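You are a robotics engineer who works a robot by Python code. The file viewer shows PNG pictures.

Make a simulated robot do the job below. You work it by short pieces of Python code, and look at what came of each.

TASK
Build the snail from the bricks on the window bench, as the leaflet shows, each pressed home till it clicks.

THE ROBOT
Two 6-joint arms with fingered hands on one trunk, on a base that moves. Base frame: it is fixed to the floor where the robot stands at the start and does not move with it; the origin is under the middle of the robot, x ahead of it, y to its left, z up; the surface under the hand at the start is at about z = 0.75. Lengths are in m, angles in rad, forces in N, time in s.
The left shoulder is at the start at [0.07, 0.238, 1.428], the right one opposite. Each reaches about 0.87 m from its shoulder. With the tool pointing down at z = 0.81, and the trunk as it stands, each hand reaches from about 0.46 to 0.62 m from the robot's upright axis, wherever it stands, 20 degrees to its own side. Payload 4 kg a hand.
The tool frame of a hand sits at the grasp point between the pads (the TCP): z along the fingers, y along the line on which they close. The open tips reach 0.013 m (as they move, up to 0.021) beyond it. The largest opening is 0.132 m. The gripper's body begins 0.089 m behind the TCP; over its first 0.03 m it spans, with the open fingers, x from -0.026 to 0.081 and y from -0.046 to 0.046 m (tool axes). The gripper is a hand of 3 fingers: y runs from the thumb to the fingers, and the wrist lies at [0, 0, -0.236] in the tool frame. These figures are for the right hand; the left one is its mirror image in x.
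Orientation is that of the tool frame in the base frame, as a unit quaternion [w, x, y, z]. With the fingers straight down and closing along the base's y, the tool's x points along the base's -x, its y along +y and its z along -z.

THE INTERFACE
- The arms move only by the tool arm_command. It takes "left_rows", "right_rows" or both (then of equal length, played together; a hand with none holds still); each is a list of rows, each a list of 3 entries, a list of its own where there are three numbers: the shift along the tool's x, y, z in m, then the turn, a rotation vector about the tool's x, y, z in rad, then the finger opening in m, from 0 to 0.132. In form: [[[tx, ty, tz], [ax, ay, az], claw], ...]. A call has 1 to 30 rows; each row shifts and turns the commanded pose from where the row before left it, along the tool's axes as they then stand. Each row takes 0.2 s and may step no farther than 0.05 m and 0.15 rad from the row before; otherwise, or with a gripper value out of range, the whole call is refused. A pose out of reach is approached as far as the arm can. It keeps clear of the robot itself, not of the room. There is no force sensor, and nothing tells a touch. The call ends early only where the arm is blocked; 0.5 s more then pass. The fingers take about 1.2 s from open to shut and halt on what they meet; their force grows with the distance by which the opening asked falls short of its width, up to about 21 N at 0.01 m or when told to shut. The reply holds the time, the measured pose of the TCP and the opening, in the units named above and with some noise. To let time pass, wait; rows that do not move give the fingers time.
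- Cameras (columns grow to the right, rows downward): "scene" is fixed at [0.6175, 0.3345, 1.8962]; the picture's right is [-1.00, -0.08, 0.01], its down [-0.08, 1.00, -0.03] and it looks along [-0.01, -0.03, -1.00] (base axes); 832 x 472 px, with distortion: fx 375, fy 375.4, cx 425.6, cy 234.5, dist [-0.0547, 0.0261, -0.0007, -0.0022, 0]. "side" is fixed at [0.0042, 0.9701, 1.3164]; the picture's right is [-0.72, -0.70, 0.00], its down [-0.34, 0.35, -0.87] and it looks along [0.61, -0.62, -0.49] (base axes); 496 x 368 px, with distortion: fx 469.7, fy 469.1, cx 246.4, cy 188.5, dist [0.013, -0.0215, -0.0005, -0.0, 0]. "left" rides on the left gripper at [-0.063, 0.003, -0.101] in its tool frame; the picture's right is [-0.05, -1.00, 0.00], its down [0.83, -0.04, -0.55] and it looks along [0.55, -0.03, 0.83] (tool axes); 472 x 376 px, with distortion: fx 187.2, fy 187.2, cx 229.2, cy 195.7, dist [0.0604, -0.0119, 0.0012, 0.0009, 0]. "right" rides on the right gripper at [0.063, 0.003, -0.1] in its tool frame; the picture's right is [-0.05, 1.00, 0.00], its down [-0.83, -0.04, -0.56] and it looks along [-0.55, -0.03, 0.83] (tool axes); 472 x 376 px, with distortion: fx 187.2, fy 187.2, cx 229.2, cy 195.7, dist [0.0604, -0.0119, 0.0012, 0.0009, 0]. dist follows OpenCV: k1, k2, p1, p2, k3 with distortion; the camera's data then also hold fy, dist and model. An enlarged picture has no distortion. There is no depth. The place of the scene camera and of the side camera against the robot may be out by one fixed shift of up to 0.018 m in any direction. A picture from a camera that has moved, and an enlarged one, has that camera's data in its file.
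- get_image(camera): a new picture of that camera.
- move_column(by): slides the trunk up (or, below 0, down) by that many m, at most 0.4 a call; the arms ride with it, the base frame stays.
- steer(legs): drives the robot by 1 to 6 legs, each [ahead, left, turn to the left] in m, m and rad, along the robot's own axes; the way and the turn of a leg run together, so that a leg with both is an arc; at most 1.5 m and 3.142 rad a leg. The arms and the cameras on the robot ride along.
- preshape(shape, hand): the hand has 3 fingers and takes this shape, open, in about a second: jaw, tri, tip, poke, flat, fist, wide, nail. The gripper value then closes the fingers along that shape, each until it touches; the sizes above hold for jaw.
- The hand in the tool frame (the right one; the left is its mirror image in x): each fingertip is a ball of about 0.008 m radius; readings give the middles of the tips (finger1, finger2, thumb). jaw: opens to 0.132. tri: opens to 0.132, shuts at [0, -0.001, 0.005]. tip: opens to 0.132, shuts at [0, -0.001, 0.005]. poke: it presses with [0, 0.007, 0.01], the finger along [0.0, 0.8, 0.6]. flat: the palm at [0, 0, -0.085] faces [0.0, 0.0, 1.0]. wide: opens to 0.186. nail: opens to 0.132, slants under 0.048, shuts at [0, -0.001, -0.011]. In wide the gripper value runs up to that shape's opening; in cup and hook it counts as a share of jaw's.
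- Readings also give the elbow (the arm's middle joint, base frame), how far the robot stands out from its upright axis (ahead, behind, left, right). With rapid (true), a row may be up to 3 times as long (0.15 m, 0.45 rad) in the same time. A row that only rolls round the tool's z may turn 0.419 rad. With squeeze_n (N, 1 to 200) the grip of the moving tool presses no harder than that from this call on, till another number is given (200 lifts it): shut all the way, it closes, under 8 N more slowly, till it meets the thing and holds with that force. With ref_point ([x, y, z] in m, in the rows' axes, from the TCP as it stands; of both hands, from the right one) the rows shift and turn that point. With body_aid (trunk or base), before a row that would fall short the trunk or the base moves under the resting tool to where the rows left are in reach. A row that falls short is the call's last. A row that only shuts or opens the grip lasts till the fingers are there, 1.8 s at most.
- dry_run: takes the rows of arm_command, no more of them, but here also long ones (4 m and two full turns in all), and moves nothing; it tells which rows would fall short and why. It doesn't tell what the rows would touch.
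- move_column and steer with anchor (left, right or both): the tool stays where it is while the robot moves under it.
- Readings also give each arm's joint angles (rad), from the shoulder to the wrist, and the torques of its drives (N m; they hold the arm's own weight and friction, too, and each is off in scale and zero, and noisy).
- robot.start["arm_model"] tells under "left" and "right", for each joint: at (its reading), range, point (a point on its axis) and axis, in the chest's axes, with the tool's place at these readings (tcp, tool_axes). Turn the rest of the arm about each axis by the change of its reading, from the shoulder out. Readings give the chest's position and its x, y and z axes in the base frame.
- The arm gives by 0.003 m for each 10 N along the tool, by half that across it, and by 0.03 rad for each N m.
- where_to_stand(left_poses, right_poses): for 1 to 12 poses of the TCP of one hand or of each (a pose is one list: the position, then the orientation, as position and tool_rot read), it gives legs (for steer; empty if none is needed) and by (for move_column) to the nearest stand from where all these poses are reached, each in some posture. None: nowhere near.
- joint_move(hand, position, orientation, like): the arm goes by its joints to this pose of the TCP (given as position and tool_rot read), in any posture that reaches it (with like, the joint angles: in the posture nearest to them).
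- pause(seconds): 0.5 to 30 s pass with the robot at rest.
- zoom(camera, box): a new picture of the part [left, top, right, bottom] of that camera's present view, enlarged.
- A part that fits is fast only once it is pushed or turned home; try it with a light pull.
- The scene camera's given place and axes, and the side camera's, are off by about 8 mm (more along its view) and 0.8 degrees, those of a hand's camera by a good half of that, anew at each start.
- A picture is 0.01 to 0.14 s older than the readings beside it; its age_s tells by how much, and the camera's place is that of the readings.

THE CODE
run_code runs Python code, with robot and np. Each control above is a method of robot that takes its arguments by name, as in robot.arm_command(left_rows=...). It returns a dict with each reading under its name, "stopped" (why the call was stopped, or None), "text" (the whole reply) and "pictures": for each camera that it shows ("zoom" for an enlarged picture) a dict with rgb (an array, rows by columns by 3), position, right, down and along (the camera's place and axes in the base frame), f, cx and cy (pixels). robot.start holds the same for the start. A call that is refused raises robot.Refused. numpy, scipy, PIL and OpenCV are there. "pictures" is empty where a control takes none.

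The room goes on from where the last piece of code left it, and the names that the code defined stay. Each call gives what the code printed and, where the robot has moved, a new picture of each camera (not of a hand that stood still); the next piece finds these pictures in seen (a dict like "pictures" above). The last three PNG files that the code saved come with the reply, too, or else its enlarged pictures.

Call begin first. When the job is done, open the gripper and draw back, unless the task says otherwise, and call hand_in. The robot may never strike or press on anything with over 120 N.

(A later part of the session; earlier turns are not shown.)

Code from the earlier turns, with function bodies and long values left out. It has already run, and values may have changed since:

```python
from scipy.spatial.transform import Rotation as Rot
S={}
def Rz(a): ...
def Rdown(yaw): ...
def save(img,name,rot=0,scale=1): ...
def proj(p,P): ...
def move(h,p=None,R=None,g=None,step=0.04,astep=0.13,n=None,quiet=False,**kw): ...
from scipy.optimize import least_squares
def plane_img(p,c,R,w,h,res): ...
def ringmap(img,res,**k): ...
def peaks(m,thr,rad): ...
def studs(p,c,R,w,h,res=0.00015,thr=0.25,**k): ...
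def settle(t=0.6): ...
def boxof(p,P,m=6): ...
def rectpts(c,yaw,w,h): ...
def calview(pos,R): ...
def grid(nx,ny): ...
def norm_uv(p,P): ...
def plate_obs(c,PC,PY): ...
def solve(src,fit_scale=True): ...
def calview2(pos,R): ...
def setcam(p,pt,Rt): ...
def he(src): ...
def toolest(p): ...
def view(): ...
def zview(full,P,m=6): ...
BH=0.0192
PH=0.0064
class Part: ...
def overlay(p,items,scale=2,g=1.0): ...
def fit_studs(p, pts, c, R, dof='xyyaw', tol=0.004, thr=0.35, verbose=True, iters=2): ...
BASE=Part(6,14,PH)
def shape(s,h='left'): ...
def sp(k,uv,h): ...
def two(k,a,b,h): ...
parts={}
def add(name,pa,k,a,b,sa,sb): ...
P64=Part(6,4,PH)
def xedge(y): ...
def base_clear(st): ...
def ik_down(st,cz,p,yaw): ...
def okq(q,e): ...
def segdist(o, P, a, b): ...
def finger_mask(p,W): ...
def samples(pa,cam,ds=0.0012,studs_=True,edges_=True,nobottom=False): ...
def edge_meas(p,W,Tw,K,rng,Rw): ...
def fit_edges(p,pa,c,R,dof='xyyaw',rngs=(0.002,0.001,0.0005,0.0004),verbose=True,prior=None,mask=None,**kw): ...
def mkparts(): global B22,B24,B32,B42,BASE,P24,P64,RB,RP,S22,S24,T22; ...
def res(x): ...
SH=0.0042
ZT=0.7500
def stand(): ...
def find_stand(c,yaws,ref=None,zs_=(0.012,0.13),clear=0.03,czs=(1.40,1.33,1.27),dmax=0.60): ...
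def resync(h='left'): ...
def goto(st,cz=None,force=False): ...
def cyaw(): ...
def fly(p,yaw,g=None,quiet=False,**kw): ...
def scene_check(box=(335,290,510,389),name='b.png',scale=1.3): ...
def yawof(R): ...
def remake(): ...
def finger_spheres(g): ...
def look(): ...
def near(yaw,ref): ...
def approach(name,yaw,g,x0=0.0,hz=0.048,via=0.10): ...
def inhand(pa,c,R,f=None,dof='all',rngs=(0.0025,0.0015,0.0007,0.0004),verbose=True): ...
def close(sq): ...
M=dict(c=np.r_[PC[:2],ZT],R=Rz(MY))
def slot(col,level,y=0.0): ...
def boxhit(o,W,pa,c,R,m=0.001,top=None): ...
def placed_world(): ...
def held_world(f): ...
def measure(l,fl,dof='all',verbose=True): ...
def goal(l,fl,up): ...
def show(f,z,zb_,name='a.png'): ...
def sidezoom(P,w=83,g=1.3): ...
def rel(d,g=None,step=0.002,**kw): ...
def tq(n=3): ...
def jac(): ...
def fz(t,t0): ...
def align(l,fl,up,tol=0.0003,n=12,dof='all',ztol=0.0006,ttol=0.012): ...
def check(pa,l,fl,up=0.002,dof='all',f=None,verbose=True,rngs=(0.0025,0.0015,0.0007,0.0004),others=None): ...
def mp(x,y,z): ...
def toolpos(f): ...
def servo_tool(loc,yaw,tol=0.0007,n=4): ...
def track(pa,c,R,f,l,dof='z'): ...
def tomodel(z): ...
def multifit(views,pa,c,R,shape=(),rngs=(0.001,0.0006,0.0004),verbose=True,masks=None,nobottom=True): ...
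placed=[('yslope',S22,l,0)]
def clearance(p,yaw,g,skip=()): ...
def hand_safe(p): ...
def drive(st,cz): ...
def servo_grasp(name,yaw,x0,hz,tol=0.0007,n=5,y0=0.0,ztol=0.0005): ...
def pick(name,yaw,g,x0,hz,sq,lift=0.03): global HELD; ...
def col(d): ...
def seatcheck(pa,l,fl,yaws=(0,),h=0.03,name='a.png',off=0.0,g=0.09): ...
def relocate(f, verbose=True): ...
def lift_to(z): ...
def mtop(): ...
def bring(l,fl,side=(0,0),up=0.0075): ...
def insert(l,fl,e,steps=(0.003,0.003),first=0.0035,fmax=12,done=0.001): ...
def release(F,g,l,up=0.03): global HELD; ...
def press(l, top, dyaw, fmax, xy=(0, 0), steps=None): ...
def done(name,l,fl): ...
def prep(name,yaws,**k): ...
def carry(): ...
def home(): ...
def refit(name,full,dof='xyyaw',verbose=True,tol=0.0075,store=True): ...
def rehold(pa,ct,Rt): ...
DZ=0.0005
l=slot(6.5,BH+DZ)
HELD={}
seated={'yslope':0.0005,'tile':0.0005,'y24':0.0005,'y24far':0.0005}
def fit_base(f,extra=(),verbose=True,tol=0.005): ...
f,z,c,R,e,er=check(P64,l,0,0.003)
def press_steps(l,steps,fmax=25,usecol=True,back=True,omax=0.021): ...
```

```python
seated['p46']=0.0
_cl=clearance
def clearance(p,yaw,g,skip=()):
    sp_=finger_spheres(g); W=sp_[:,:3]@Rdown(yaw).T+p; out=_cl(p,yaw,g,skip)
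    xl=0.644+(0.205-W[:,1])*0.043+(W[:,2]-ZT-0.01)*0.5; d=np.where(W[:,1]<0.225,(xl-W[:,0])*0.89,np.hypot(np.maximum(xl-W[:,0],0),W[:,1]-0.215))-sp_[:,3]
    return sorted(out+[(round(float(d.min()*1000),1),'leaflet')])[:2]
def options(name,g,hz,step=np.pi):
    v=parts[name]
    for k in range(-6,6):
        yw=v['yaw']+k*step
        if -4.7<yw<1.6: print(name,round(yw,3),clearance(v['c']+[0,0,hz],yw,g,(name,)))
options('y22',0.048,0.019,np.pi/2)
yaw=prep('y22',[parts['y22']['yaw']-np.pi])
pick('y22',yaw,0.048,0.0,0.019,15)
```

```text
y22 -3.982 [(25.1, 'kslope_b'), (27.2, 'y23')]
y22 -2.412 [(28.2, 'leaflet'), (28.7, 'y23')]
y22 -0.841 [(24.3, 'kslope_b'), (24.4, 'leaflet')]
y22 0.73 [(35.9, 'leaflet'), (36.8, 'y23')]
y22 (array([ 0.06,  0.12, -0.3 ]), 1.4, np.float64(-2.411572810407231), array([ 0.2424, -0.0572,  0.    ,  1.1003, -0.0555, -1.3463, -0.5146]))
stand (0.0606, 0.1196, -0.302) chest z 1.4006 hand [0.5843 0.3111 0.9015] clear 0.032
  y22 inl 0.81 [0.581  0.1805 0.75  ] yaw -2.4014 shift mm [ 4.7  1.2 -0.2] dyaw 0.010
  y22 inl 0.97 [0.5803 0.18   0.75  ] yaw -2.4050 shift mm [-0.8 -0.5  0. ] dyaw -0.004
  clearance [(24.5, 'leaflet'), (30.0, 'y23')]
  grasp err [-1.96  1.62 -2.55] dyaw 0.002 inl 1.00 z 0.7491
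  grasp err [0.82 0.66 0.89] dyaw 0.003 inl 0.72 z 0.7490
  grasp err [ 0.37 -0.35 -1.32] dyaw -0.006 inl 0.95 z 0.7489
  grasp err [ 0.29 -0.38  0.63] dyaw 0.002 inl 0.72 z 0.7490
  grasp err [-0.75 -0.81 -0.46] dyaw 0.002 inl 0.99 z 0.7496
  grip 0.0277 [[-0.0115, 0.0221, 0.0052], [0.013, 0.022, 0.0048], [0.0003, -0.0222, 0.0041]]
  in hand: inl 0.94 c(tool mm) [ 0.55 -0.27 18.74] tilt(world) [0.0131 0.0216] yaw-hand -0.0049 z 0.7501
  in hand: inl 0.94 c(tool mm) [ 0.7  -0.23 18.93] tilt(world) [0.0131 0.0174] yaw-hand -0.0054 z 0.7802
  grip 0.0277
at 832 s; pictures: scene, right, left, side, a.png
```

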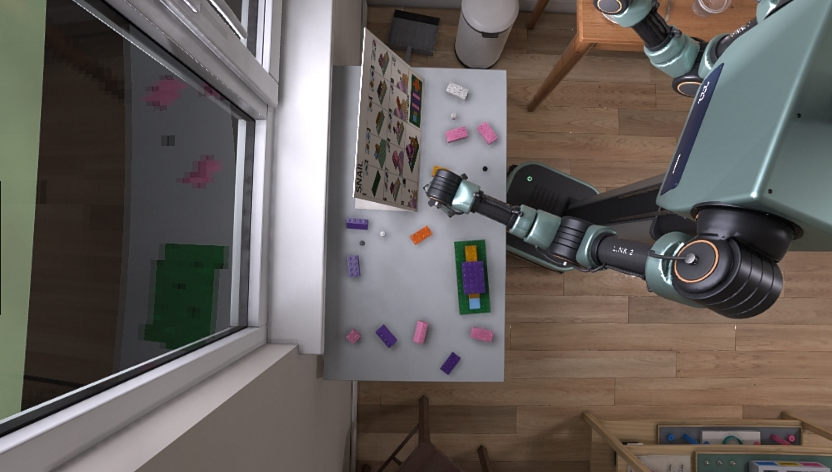

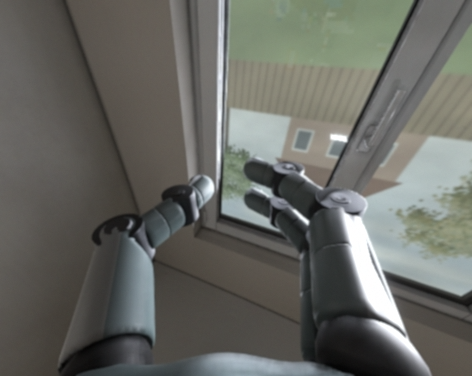

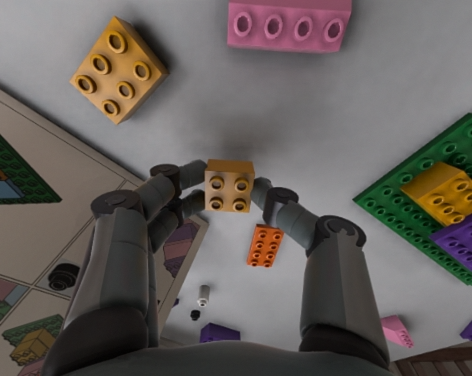

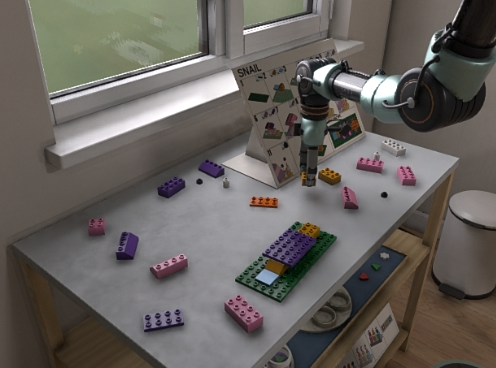

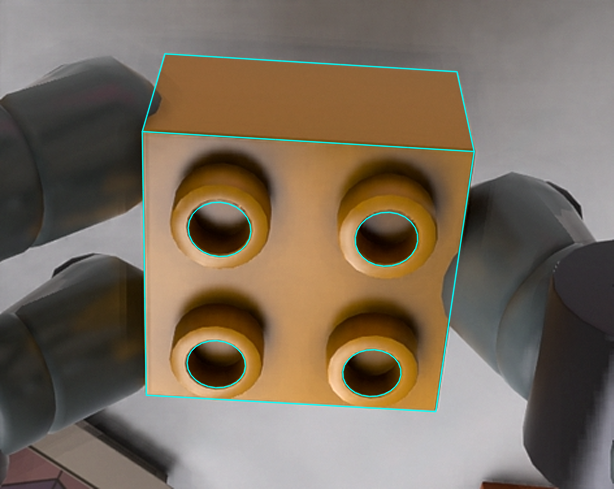

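```python
def put(l,fl,side=(0,0),fmax=6):
    f,z,zb_,e,er=bring(l,fl,side=side)
    show(f,z,zb_)
    assert np.abs(e[:2]).max()<0.0004,'not aligned'
    f,z,zb_,e,er,tot,F=insert(l,fl,e,first=0.003,steps=(0.003,0.003),fmax=fmax)
    show(f,z,zb_)
    assert e[2]<0.0037,'not entered'
    return F
def finish(name,l,fl,F,g,dyaw,fmax,xy=(0,0),chk=(np.pi/2,-np.pi/2)):
    pa=parts[name]['pa']
    release(F,g,l); done(name,l,fl)
    press(l,pa.h+SH+0.003,dyaw,fmax,xy=xy,steps=[0.010,0.005]+[0.004]*8)
    h=max(0.042,mtop()+0.03-l[2]-pa.h)
    mv=seatcheck(pa,l,fl,chk,h=h,off=0.015)
    lift_to(ZT+mtop()+0.07); save(sidezoom(mp(0.0,0,0.035),w=110),'b.png',scale=1.6)
l=slot(11.5,BH+DZ)
F=put(l,0)
finish('y22',l,0,F,0.046,0,20)
```

```text
base: 33/38 rms 0.105 [0.4567 0.3954 0.7487] yaw -1.3971 tilt [0.0006 0.0034]
  part vs slot mm [ 0.45 -1.45 28.26] rot [ 0.0004 -0.0088 -0.0026] inl 0.94 in tool [ 0.7  -0.29 19.12]
  base: 29/29 rms 0.085 [0.4567 0.3953 0.7494] yaw -1.3977 tilt [-0.0029  0.0018]
  part vs slot mm [-0.97  0.23  7.6 ] rot [0.0191 0.0134 0.0094] inl 0.95 in tool [ 0.78 -0.56 18.89]
  part vs slot mm [ 0.08 -0.11  7.99] rot [ 0.0026  0.001  -0.0047] inl 0.97 in tool [ 0.7  -0.53 18.71]
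  part vs slot mm [-0.42 -0.34  3.04] rot [0.003  0.0051 0.0013] inl 0.98 in tool [ 0.78 -0.59 18.71]
     F~-0.3 grip 0.0281
  part vs slot mm [-0.37 -0.29  2.63] rot [-0.0009  0.0147  0.0006] inl 0.98 in tool [ 0.9  -0.58 18.13]
     F~3.1 grip 0.0285
  part vs slot mm [-0.37 -0.27  2.43] rot [-0.0039  0.0097  0.0016] inl 0.97 in tool [ 0.86 -0.65 17.68]
     F~6.3 grip 0.0285
  press from [-0.3 -1.7 43.5]
  down 10 tool [ 0.2 -0.8 36.4] F~3.3 tipz [3.2, 4.2, 1.5] 
  down 15 tool [ 0.1 -0.2 33.7] F~6.5 tipz [3.2, 3.5, 1.2] 
  down 19 tool [ 0.2 -0.4 32.6] F~10.7 tipz [2.1, 3.5, 1.6] 
  down 23 tool [ 0.3  0.3 32. ] F~17.0 tipz [2.1, 2.1, 1.6] 
  down 27 tool [ 0.4  0.6 31.3] F~21.7 tipz [1.3, 2.2, 0.8] 
  seat: offset mm [-0.   -0.    0.36] rot [ 0.0059 -0.0007  0.    ] inl 0.95
  seat: offset mm [ 0.    0.   -0.07] rot [-0.0115 -0.0096 -0.    ] inl 0.87
  multi [ 0.04 -0.13  0.4 ] [-0.0012 -0.0041 -0.0043] 0.070
at 894 s; pictures: scene, right, left, side, a.png, b.png
```

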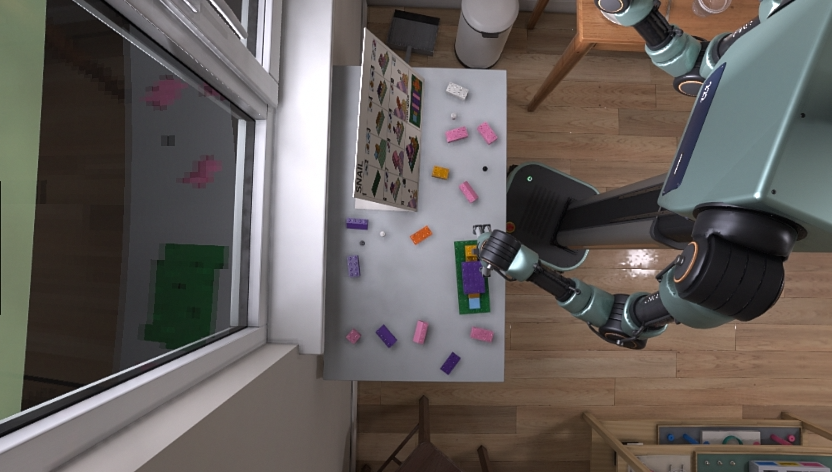

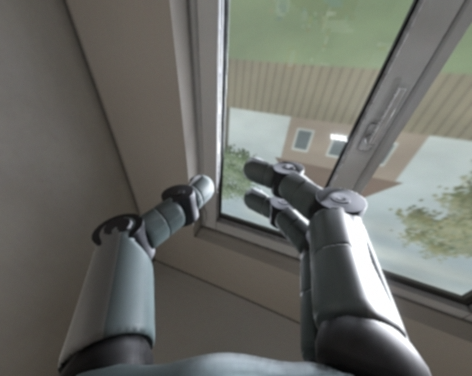

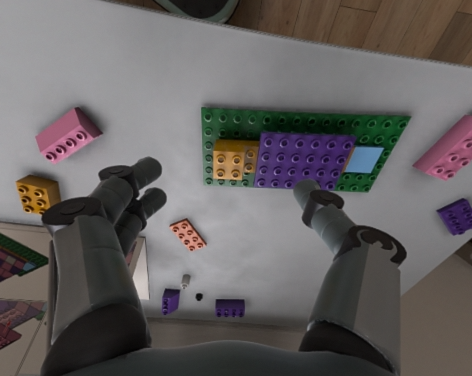

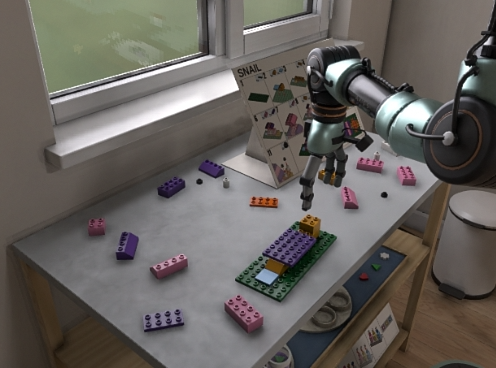

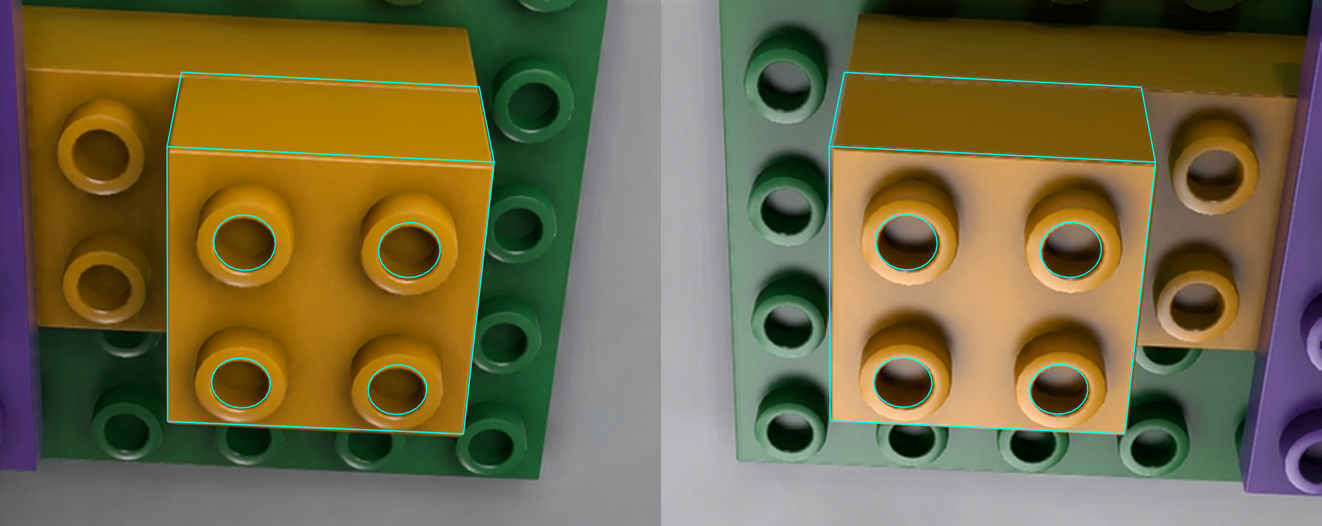

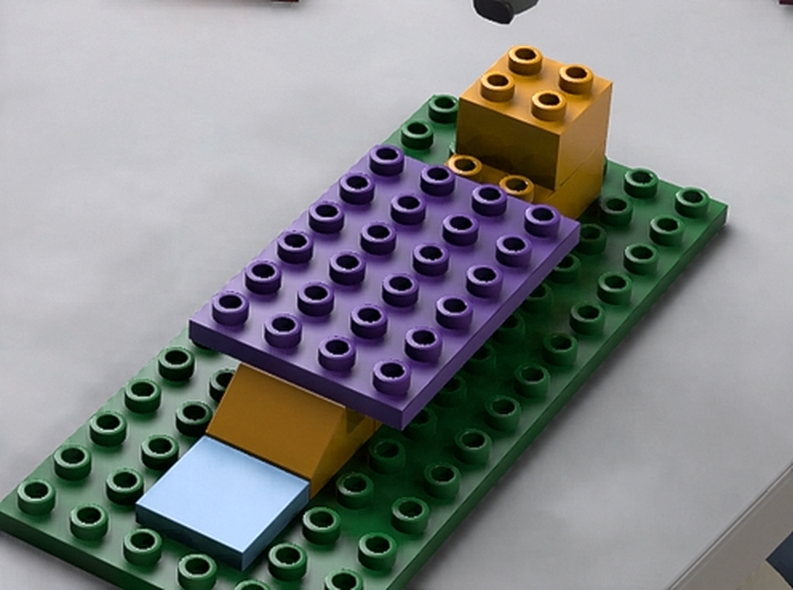

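```python
seated['y22']=0.0004
options('pink_a',0.08,0.017)
yaw=prep('pink_a',[parts['pink_a']['yaw']-np.pi])
pick('pink_a',yaw,0.080,0.0,0.0175,15)
L2=BH+PH+DZ
l=slot(4.5,L2)
F=put(l,0)
finish('pink_a',l,0,F,0.078,np.pi/2,24)
```

```text
pink_a -1.703 [(28.3, 'base'), (56.5, 'p24')]
pink_a 1.439 [(39.2, 'base'), (67.5, 'p24')]
pink_a (array([ 0.06,  0.12, -0.1 ]), 1.4, np.float64(-1.7027494112095294), array([-0.2672,  0.6328,  0.    ,  1.3953,  0.6714, -1.1667, -0.1451]))
stand (0.0621, 0.1157, -0.11) chest z 1.4034 hand [0.5323 0.4123 0.8992] clear 0.05
  pink_a inl 0.98 [0.4116 0.5661 0.75  ] yaw -1.7038 shift mm [-1.1  2.3  0. ] dyaw -0.001
  pink_a inl 0.99 [0.4117 0.5653 0.7488] yaw -1.7059 shift mm [ 0.2 -0.8 -1.2] dyaw -0.002
  clearance [(29.9, 'base'), (55.9, 'p24')]
  grasp err [-0.56  1.77 -4.43] dyaw 0.002 inl 0.99 z 0.7497
  grasp err [-0.02 -0.18  0.04] dyaw 0.002 inl 0.99 z 0.7495
  grip 0.0578 [[-0.0121, 0.0367, 0.0047], [0.0118, 0.0362, 0.0051], [0.0001, -0.0399, 0.0043]]
  in hand: inl 1.00 c(tool mm) [-0.02 -1.97 16.75] tilt(world) [0.0067 0.0052] yaw-hand 0.0088 z 0.7502
  in hand: inl 0.89 c(tool mm) [ 0.05 -2.07 17.02] tilt(world) [-0.0063  0.0127] yaw-hand 0.0109 z 0.7794
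  grip 0.0578
  base: 26/26 rms 0.079 [0.4572 0.3941 0.7492] yaw -1.4009 tilt [-0.0018  0.0036]
  part vs slot mm [-0.42  0.55 34.85] rot [0.0052 0.0189 0.0004] inl 0.93 in tool [ 0.02 -1.99 16.84]
  base: 28/28 rms 0.094 [0.4575 0.3952 0.749 ] yaw -1.3998 tilt [-0.  0.]
  part vs slot mm [ 0.76 -0.37  8.81] rot [ 0.0009  0.0017 -0.0006] inl 0.99 in tool [-0.01 -1.97 16.68]
  part vs slot mm [-0.4  -0.52  7.84] rot [ 0.0007  0.0019 -0.0003] inl 0.99 in tool [-0.02 -1.97 16.69]
  part vs slot mm [-0.45  0.48  6.94] rot [ 0.0019  0.0014 -0.0009] inl 0.99 in tool [-0.02 -1.95 16.7 ]
  part vs slot mm [0.46 0.1  7.88] rot [ 0.      0.0013 -0.0002] inl 0.99 in tool [-0.02 -1.97 16.68]
  part vs slot mm [0.35 0.07 7.  ] rot [ 0.0015  0.0018 -0.0009] inl 0.98 in tool [-0.02 -1.96 16.69]
  part vs slot mm [ 0.18 -0.15  8.02] rot [ 0.001   0.0015 -0.0004] inl 0.99 in tool [-0.02 -1.97 16.68]
  part vs slot mm [-0.5  -0.13  3.26] rot [-0.0002  0.0067 -0.0006] inl 1.00 in tool [ 0.08 -1.94 16.69]
     F~0.5 grip 0.058
  part vs slot mm [-0.49 -0.19  3.12] rot [ 0.0013  0.0089 -0.0003] inl 1.00 in tool [ 0.11 -2.01 16.22]
     F~4.0 grip 0.058
  part vs slot mm [-0.47 -0.14  2.9 ] rot [ 0.0013  0.0106 -0.0009] inl 0.99 in tool [ 0.17 -2.07 15.76]
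     F~6.8 grip 0.058
  press from [ 1.1 -0.6 43.6]
  down 10 tool [ 2.1 -0.3 36.9] F~4.4 tipz [3.8, 3.2, 1.8] 
  down 15 tool [ 2.4  0.1 35.8] F~10.4 tipz [3.8, 3.2, 0.6] 
  down 19 tool [ 2.7 -0.2 33.3] F~12.9 tipz [3.1, 3.2, 0.3] 
  down 23 tool [ 3.  -0.2 32.3] F~16.6 tipz [3.1, 3.2, 0.3] 
  down 27 tool [ 3.1 -0.2 32.3] F~22.4 tipz [3.1, 3.2, 0.2] 
  down 31 tool [ 3.2 -0.2 32.1] F~29.3 tipz [3.1, 1.3, 0.2] 
  seat: offset mm [-0.   -0.    0.02] rot [0.0074 0.0054 0.    ] inl 0.90
  seat: offset mm [-0.    0.   -0.08] rot [-0.0042 -0.0084 -0.    ] inl 0.95
  multi [-0.02 -0.08  0.11] [-0.0007  0.0006 -0.0048] 0.084
at 969 s; pictures: scene, right, left, side, a.png, b.png
```

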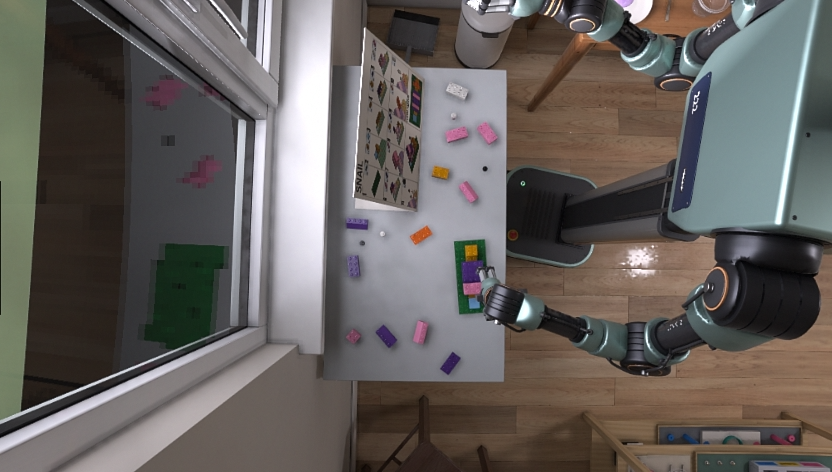

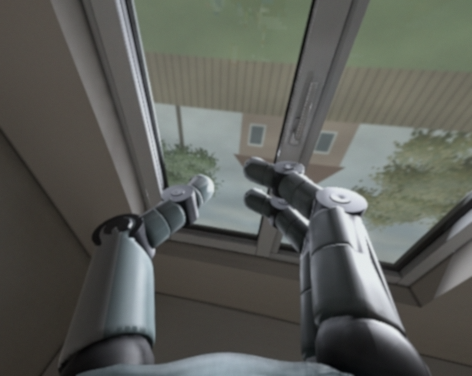

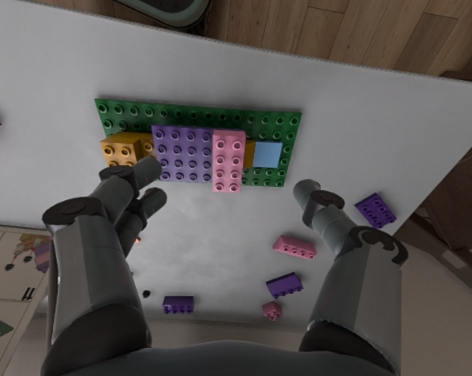

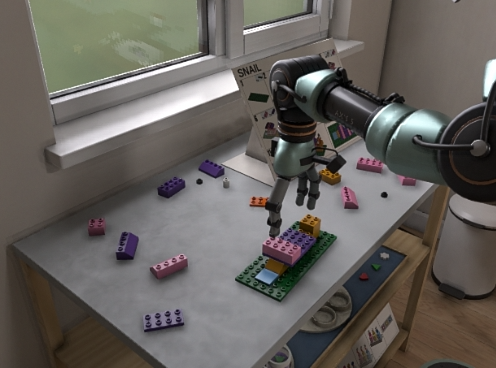

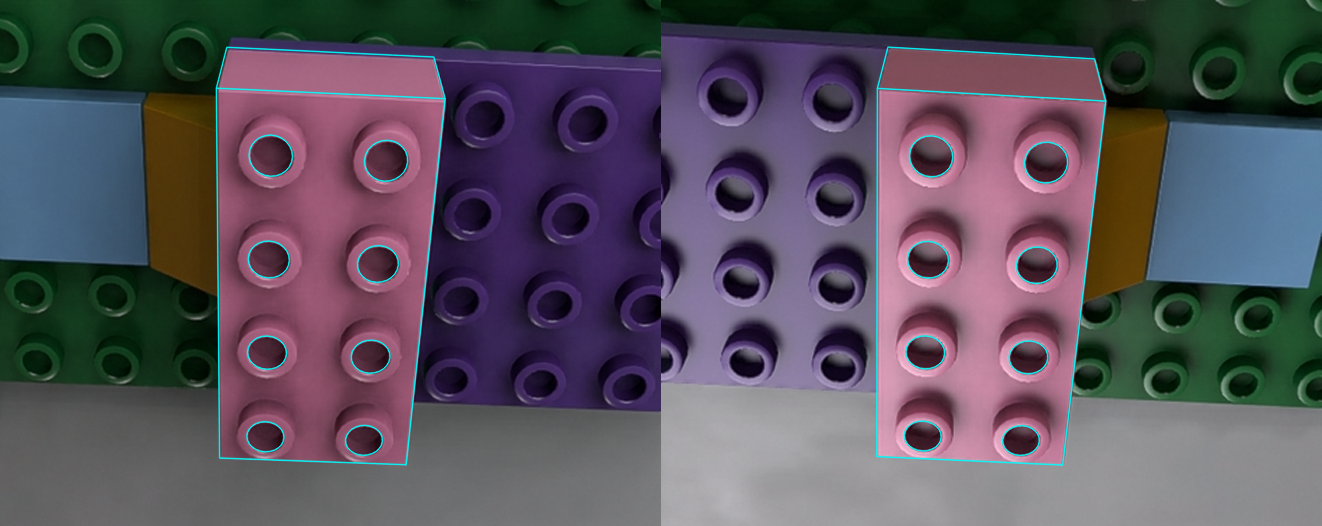

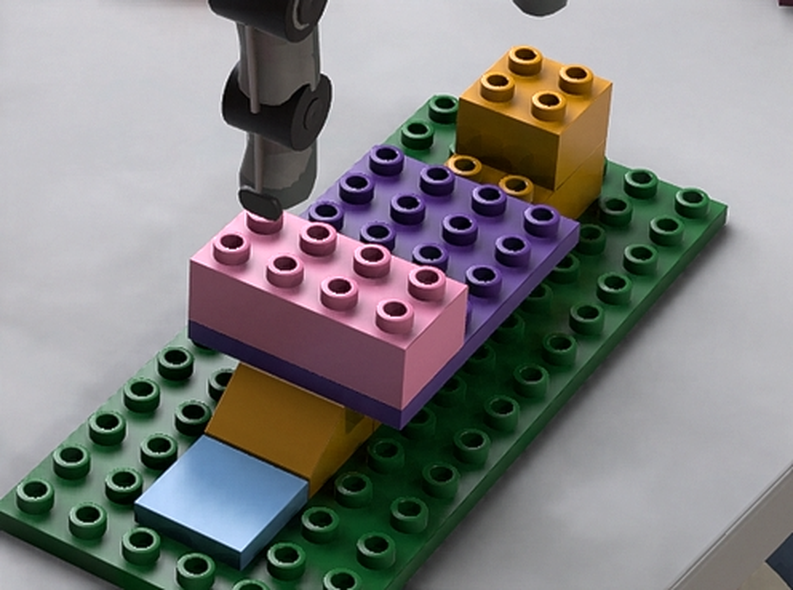

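```python
seated['pink_a']=0.0001
BIAS=np.array([-0.0003,-0.0001,0])
def align(l,fl,up,tol=0.0003,n=12,dof='all',ztol=0.0006,ttol=0.012):
    l=l+BIAS
    for i in range(n):
        f,z,zb_,e,er=measure(l,fl,dof,verbose=(i==0))
        rot_ok=(abs(er[2])<0.007 or HELD['pa'].kind=='round') and np.abs(er[:2]).max()<ttol
        if np.abs(e[:2]).max()<tol and abs(e[2]-up)<ztol and rot_ok: break
        if i<n-1:
            p,R=goal(l,fl,up)
            if rot_ok:
                d=-(e-[0,0,up]); k=1.0 if np.abs(d).max()>0.0015 or i==0 else 0.6
                r=rel(M['R']@d*k,step=0.01)
            else: r=move('left',p,R,quiet=True,step=0.01)
            assert not r['bad']
    return f,z,zb_,e,er
options('white',0.08,0.017)
yaw=prep('white',[parts['white']['yaw']-np.pi])
pick('white',yaw,0.080,0.0,0.0175,15)
```

```text
white -1.9 [(49.5, 'leaflet'), (61.4, 'wr_b')]
white 1.242 [(49.8, 'wr_b'), (52.6, 'leaflet')]
white (array([ 0.04,  0.  , -0.8 ]), 1.4, np.float64(-1.8998416053344584), array([ 0.2412,  0.0149,  0.    ,  1.1042,  0.0162, -1.3483,  0.4637]))
stand (0.039, 0.0014, -0.81) chest z 1.4073 hand [ 0.5885 -0.0824  0.8997] clear 0.047
  white inl 0.55 [ 0.5419 -0.1696  0.7488] yaw -1.8753 shift mm [-5.1  1.4 -1.4] dyaw 0.025
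  white inl 0.58 [ 0.5426 -0.1698  0.7495] yaw -1.8746 shift mm [ 0.7 -0.1 -0.5] dyaw 0.001
  clearance [(53.4, 'leaflet'), (64.4, 'wr_b')]
Traceback (most recent call last):
  File "code81", line 20, in <module>
    pick('white',yaw,0.080,0.0,0.0175,15)
    ~~~~^^^^^^^^^^^^^^^^^^^^^^^^^^^^^^^^^
  File "code51", line 23, in pick
    yaw,c,R=servo_grasp(name,yaw,x0,hz)
            ~~~~~~~~~~~^^^^^^^^^^^^^^^^
  File "code51", line 8, in servo_grasp
    assert inl>0.5
           ^^^^^^^
AssertionError
at 980 s; pictures: scene, right, left, side, a.png
```

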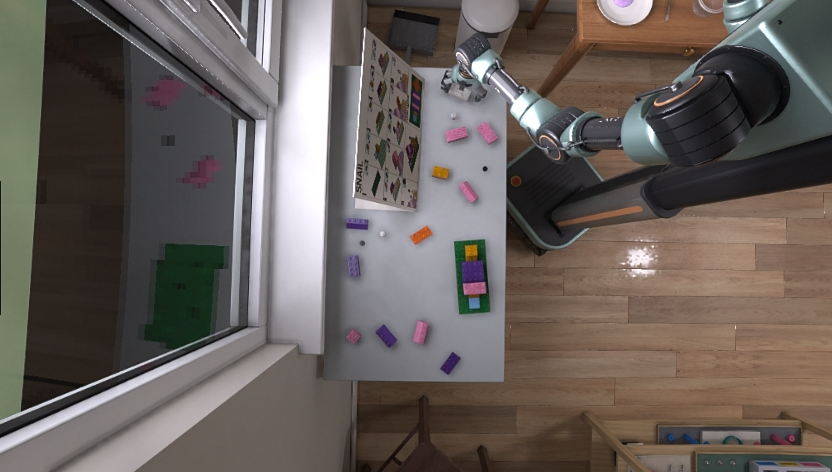

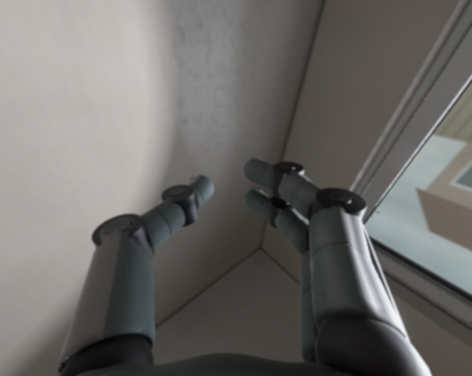

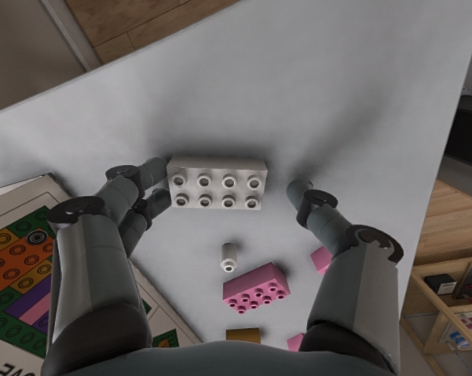

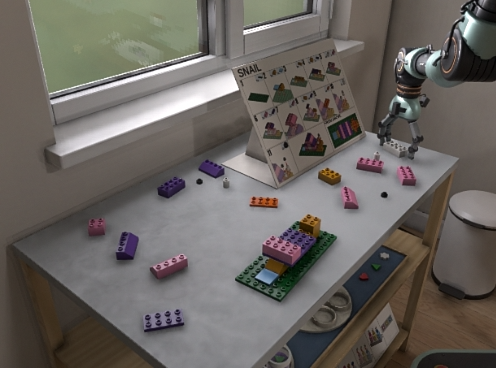

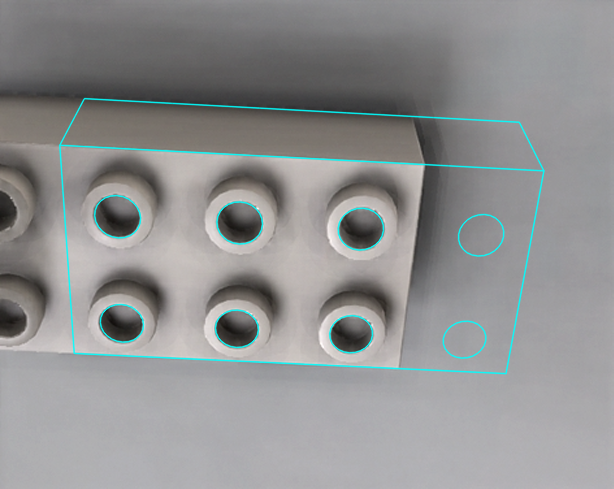

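```python
col(0.012); look(); rel([0,0,0.05],step=0.012)
def refit(name,full,dof='xyyaw',verbose=True,tol=0.008,store=True,wide=False):
    v=parts[name]; pa=v['pa']; c0=np.r_[v['c'][:2],ZT]; R_0=Rz(v['yaw'])
    H=pa.hull()
    z=zview(full,(H+(np.sign(H)*[0.014,0.014,0] if wide else 0))@R_0.T+c0,m=10)
    if pa.kind=='round': dof=dof.replace('yaw','')
    best=None
    for sh in ([(0,0)]+([(a,b) for a in(-1,0,1) for b in(-1,0,1) if a or b] if wide else [])):
        c=c0+R_0@np.r_[sh,0]*0.012; R=R_0; rngs=(0.005,0.003,0.002,0.001,0.0005,0.0004)
        if len(pa.studs):
            o=fit_studs(z,pa.studs,c,R,'xyyaw',tol=tol,verbose=False,thr=0.35)
            if o: c,R=o[:2]; rngs=(0.0012,0.0007,0.0004)
            elif sh!=(0,0): continue
        try:
            c,R,inl=fit_edges(z,pa,c,R,dof,rngs=rngs,verbose=False)
            if inl<0.8 and dof=='xyyaw':
                c2,R2,i2=fit_edges(z,pa,c,R,'xyzyaw',rngs=(0.0007,0.0004),verbose=False)
                if abs(c2[2]-ZT)<0.003 and i2>inl: c,R,inl=c2,R2,i2
        except Exception as ex: continue
        if best is None or inl>best[2]: best=(c,R,inl)
        if inl>0.88: break
    c,R,inl=best
    if verbose: print(' ',name,'inl %.2f'%inl,c,'yaw %.4f'%yawof(R),'shift mm',np.round((c-v['c'])*1000,1),'dyaw %.3f'%((yawof(R)-v['yaw']+np.pi)%(2*np.pi)-np.pi))
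    if store and inl>0.68: v.update(c=np.r_[c[:2],ZT],yaw=yawof(R))
    return z,c,R,inl
def approach(name,yaw,g,x0=0.0,hz=0.048,via=0.10):
    v=parts[name]
    fly(v['c']+[0,0,via],yaw,g=g,quiet=True); f=look(); z,c,R,inl=refit(name,f,wide=True)
    if inl<0.68: save(overlay(z,[(v['pa'],c,R)]),'a.png'); raise Exception('part not found')
    k=np.round((yaw-v['yaw'])/np.pi) if v['pa'].kind!='round' else None
    if k is not None: yaw=v['yaw']+k*np.pi
    fly(v['c']+Rz(v['yaw'] if k is not None else yaw)@[x0,0,hz],yaw,quiet=True); f=look(); z,c,R,inl=refit(name,f)
    save(overlay(z,[(v['pa'],c,R)],scale=1.3,g=1.2),'a.png')
    assert inl>0.68
    if k is not None: yaw=v['yaw']+k*np.pi
    return yaw
v=parts['white']; v['c']=v['c']+Rz(v['yaw'])@[0,0.008,0]
for n in('wr_b','pink_b','pink_c','y23','br_b'): parts[n]['c']=parts[n]['c']+[0.008,-0.002,0]
fly([0.52,-0.13,0.86],-1.9,quiet=True); f=look(); ims=[]
for n in('white','wr_b','pink_b','pink_c','y23','br_b'):
    z,c,R,inl=refit(n,f,wide=True); ims.append(overlay(z,[(parts[n]['pa'],c,R)],scale=1))
save(np.vstack([np.hstack(ims[:3]),np.hstack(ims[3:])]),'a.png')
```

```text
white inl 0.84 [ 0.549  -0.1733  0.7491] yaw -1.8630 shift mm [-1.2 -1.1 -0.9] dyaw 0.012
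  wr_b inl 0.85 [ 0.5605 -0.0953  0.75  ] yaw 0.0000 shift mm [ 1.3 -1.3 -0.2] dyaw 0.000
  pink_b inl 0.80 [ 0.5464 -0.0383  0.75  ] yaw 1.9635 shift mm [-0.2 -1.2 -0.2] dyaw 0.025
  pink_c inl 0.89 [ 0.4515 -0.0522  0.7488] yaw 0.7190 shift mm [-1.5 -2.7 -1.4] dyaw 0.026
  y23 inl 0.76 [0.5854 0.0883 0.7487] yaw -0.1101 shift mm [-2.   3.6 -1.5] dyaw 0.015
  br_b inl 0.62 [0.447  0.0584 0.75  ] yaw 0.0000 shift mm [-4.2 -1.1 -0.2] dyaw 0.000
at 985 s; pictures: scene, right, left, side, a.png
```

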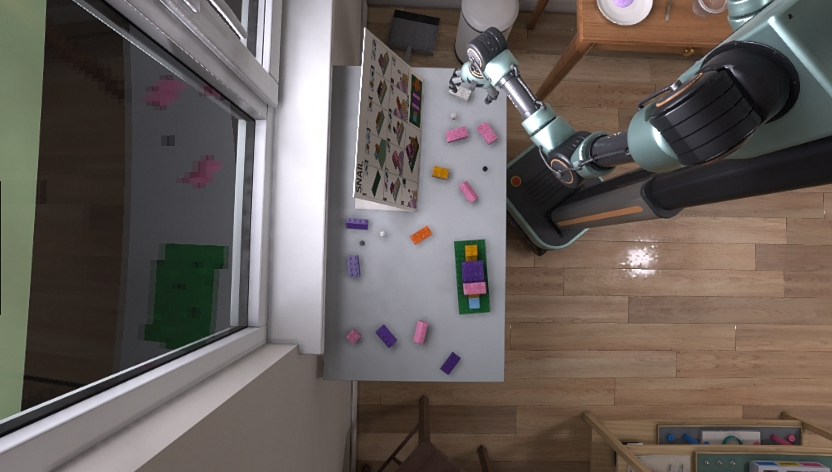

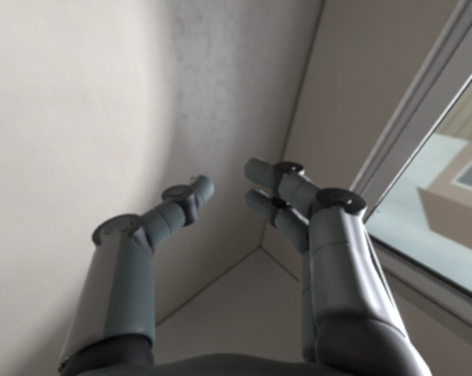

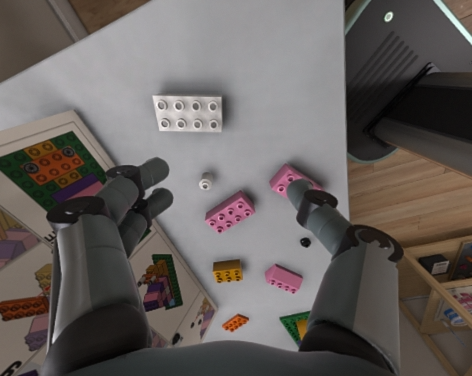

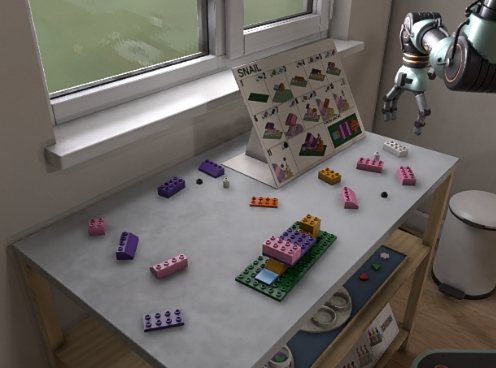

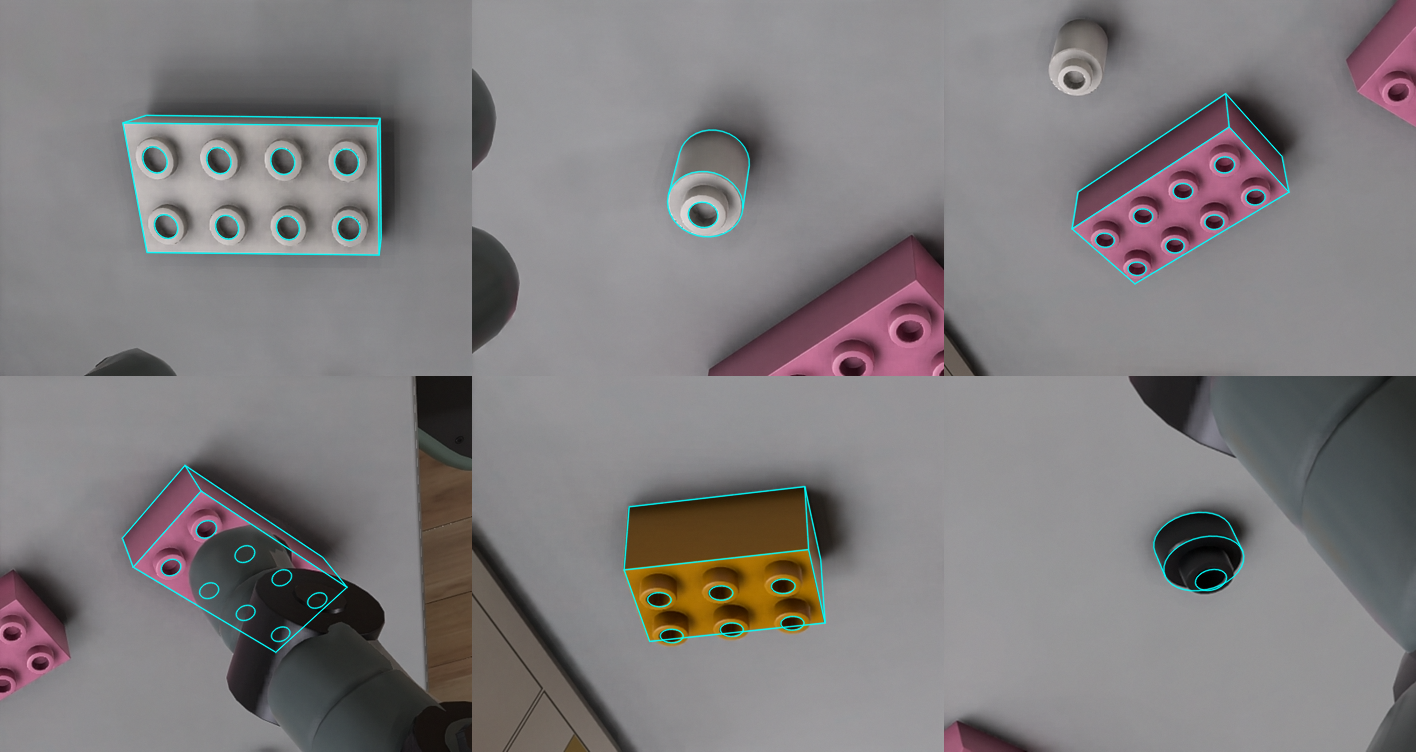

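```python
parts['br_b']['c']=np.array([0.447,0.0584,ZT])
pick('white',parts['white']['yaw'],0.080,0.0,0.0175,15)
home()
l=slot(6.5,L2)
F=put(l,0,side=(0.0025,0))
finish('white',l,0,F,0.078,np.pi/2,22)
```

```text
white inl 0.85 [ 0.5493 -0.173   0.749 ] yaw -1.8619 shift mm [ 0.3  0.3 -1. ] dyaw 0.001
  white inl 0.94 [ 0.549  -0.1727  0.75  ] yaw -1.8615 shift mm [-0.3  0.3  0. ] dyaw 0.000
  clearance [(47.7, 'leaflet'), (66.7, 'wr_b')]
  grasp err [ 0.11  0.32 -2.46] dyaw 0.001 inl 0.98 z 0.7500
  grasp err [-0.17  0.3   0.71] dyaw 0.001 inl 0.99 z 0.7500
  grasp err [-0.65 -0.53 -0.28] dyaw -0.007 inl 0.99 z 0.7493
  grasp err [-0.06 -0.12  0.11] dyaw 0.001 inl 0.99 z 0.7501
  grip 0.0581 [[-0.0122, 0.0353, 0.0051], [0.0118, 0.036, 0.0042], [0.0001, -0.0399, 0.0044]]
  in hand: inl 0.99 c(tool mm) [ 0.3  -1.72 16.89] tilt(world) [0.0053 0.0015] yaw-hand -0.0061 z 0.7506
  in hand: inl 0.97 c(tool mm) [ 0.29 -1.83 16.96] tilt(world) [0.0047 0.0073] yaw-hand -0.0034 z 0.7793
  grip 0.0581
stand (-0.0004, 0.101, -0.103) chest z 1.4014 hand [0.4756 0.3892 0.9004] clear 0.114
  base: 33/33 rms 0.103 [0.4581 0.3941 0.7495] yaw -1.4036 tilt [0.0004 0.0005]
  part vs slot mm [ 2.91  0.43 41.79] rot [ 0.0025  0.0056 -0.0006] inl 0.94 in tool [ 0.38 -1.69 17.1 ]
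  part vs slot mm [ 2.32 -0.95 28.72] rot [ 0.0024 -0.0021 -0.0014] inl 0.97 in tool [ 0.34 -1.67 17.04]
  base: 32/32 rms 0.138 [0.4583 0.3937 0.749 ] yaw -1.4035 tilt [0.002  0.0018]
  part vs slot mm [2.88 0.43 8.41] rot [ 0.0003 -0.0036 -0.0002] inl 0.98 in tool [ 0.33 -1.72 16.99]
  part vs slot mm [0.38 0.44 6.86] rot [-0.0001 -0.0025 -0.0003] inl 0.99 in tool [ 0.35 -1.69 16.99]
  part vs slot mm [-0.52  0.48  7.88] rot [ 0.0012 -0.0019  0.0003] inl 0.98 in tool [ 0.31 -1.68 16.97]
  part vs slot mm [0.36 0.33 6.93] rot [ 0.0005 -0.0023 -0.0003] inl 0.99 in tool [ 0.33 -1.7  16.99]
  part vs slot mm [-0.13  0.29  7.51] rot [ 0.0002 -0.0027 -0.0004] inl 0.98 in tool [ 0.33 -1.69 16.99]
  part vs slot mm [-0.01  0.29  7.56] rot [ 0.0006 -0.0026 -0.0003] inl 0.99 in tool [ 0.33 -1.69 16.99]
  part vs slot mm [-0.2  -0.82  7.46] rot [ 0.0007 -0.0026 -0.0005] inl 0.99 in tool [ 0.34 -1.69 17.  ]
  part vs slot mm [-0.21  0.14  7.57] rot [ 0.0006 -0.0027 -0.0004] inl 0.99 in tool [ 0.33 -1.69 16.99]
  part vs slot mm [-0.49 -0.23  3.41] rot [-0.001   0.0004  0.0006] inl 1.00 in tool [ 0.36 -1.75 16.94]
     F~0.8 grip 0.0579
  part vs slot mm [-0.53 -0.25  3.21] rot [-0.0016  0.0036  0.0001] inl 1.00 in tool [ 0.45 -1.77 16.49]
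     F~3.8 grip 0.0579
  part vs slot mm [-0.48 -0.24  2.85] rot [-0.0012  0.0098  0.0002] inl 1.00 in tool [ 0.54 -1.9  15.95]
     F~7.0 grip 0.0579
  press from [ 1.6 -0.1 43.7]
  down 10 tool [ 1.7 -0.  36.7] F~3.0 tipz [3.4, 2.8, 1.2] 
  down 15 tool [ 2.5  0.7 35.8] F~9.8 tipz [2.7, 2.3, 1.2] 
  down 19 tool [ 2.2  0.8 34.5] F~12.7 tipz [4.5, 2.3, 1.2] 
  down 23 tool [ 2.1  0.  33.2] F~15.3 tipz [2.7, 2.7, 1.3] 
  down 27 tool [ 2.   0.1 32.7] F~20.2 tipz [2.8, 2.7, 1.3] 
  down 31 tool [ 2.   0.1 32.6] F~24.9 tipz [2.8, 2.7, 0.5] 
  seat: offset mm [-0.   -0.    0.16] rot [0.0092 0.0011 0.    ] inl 0.91
  seat: offset mm [ 0.    0.   -0.15] rot [-0.0082 -0.008  -0.    ] inl 0.96
  multi [ 0.04 -0.13  0.25] [-0.0003 -0.0042 -0.0033] 0.089
at 1070 s; pictures: scene, right, left, side, a.png, b.png
```

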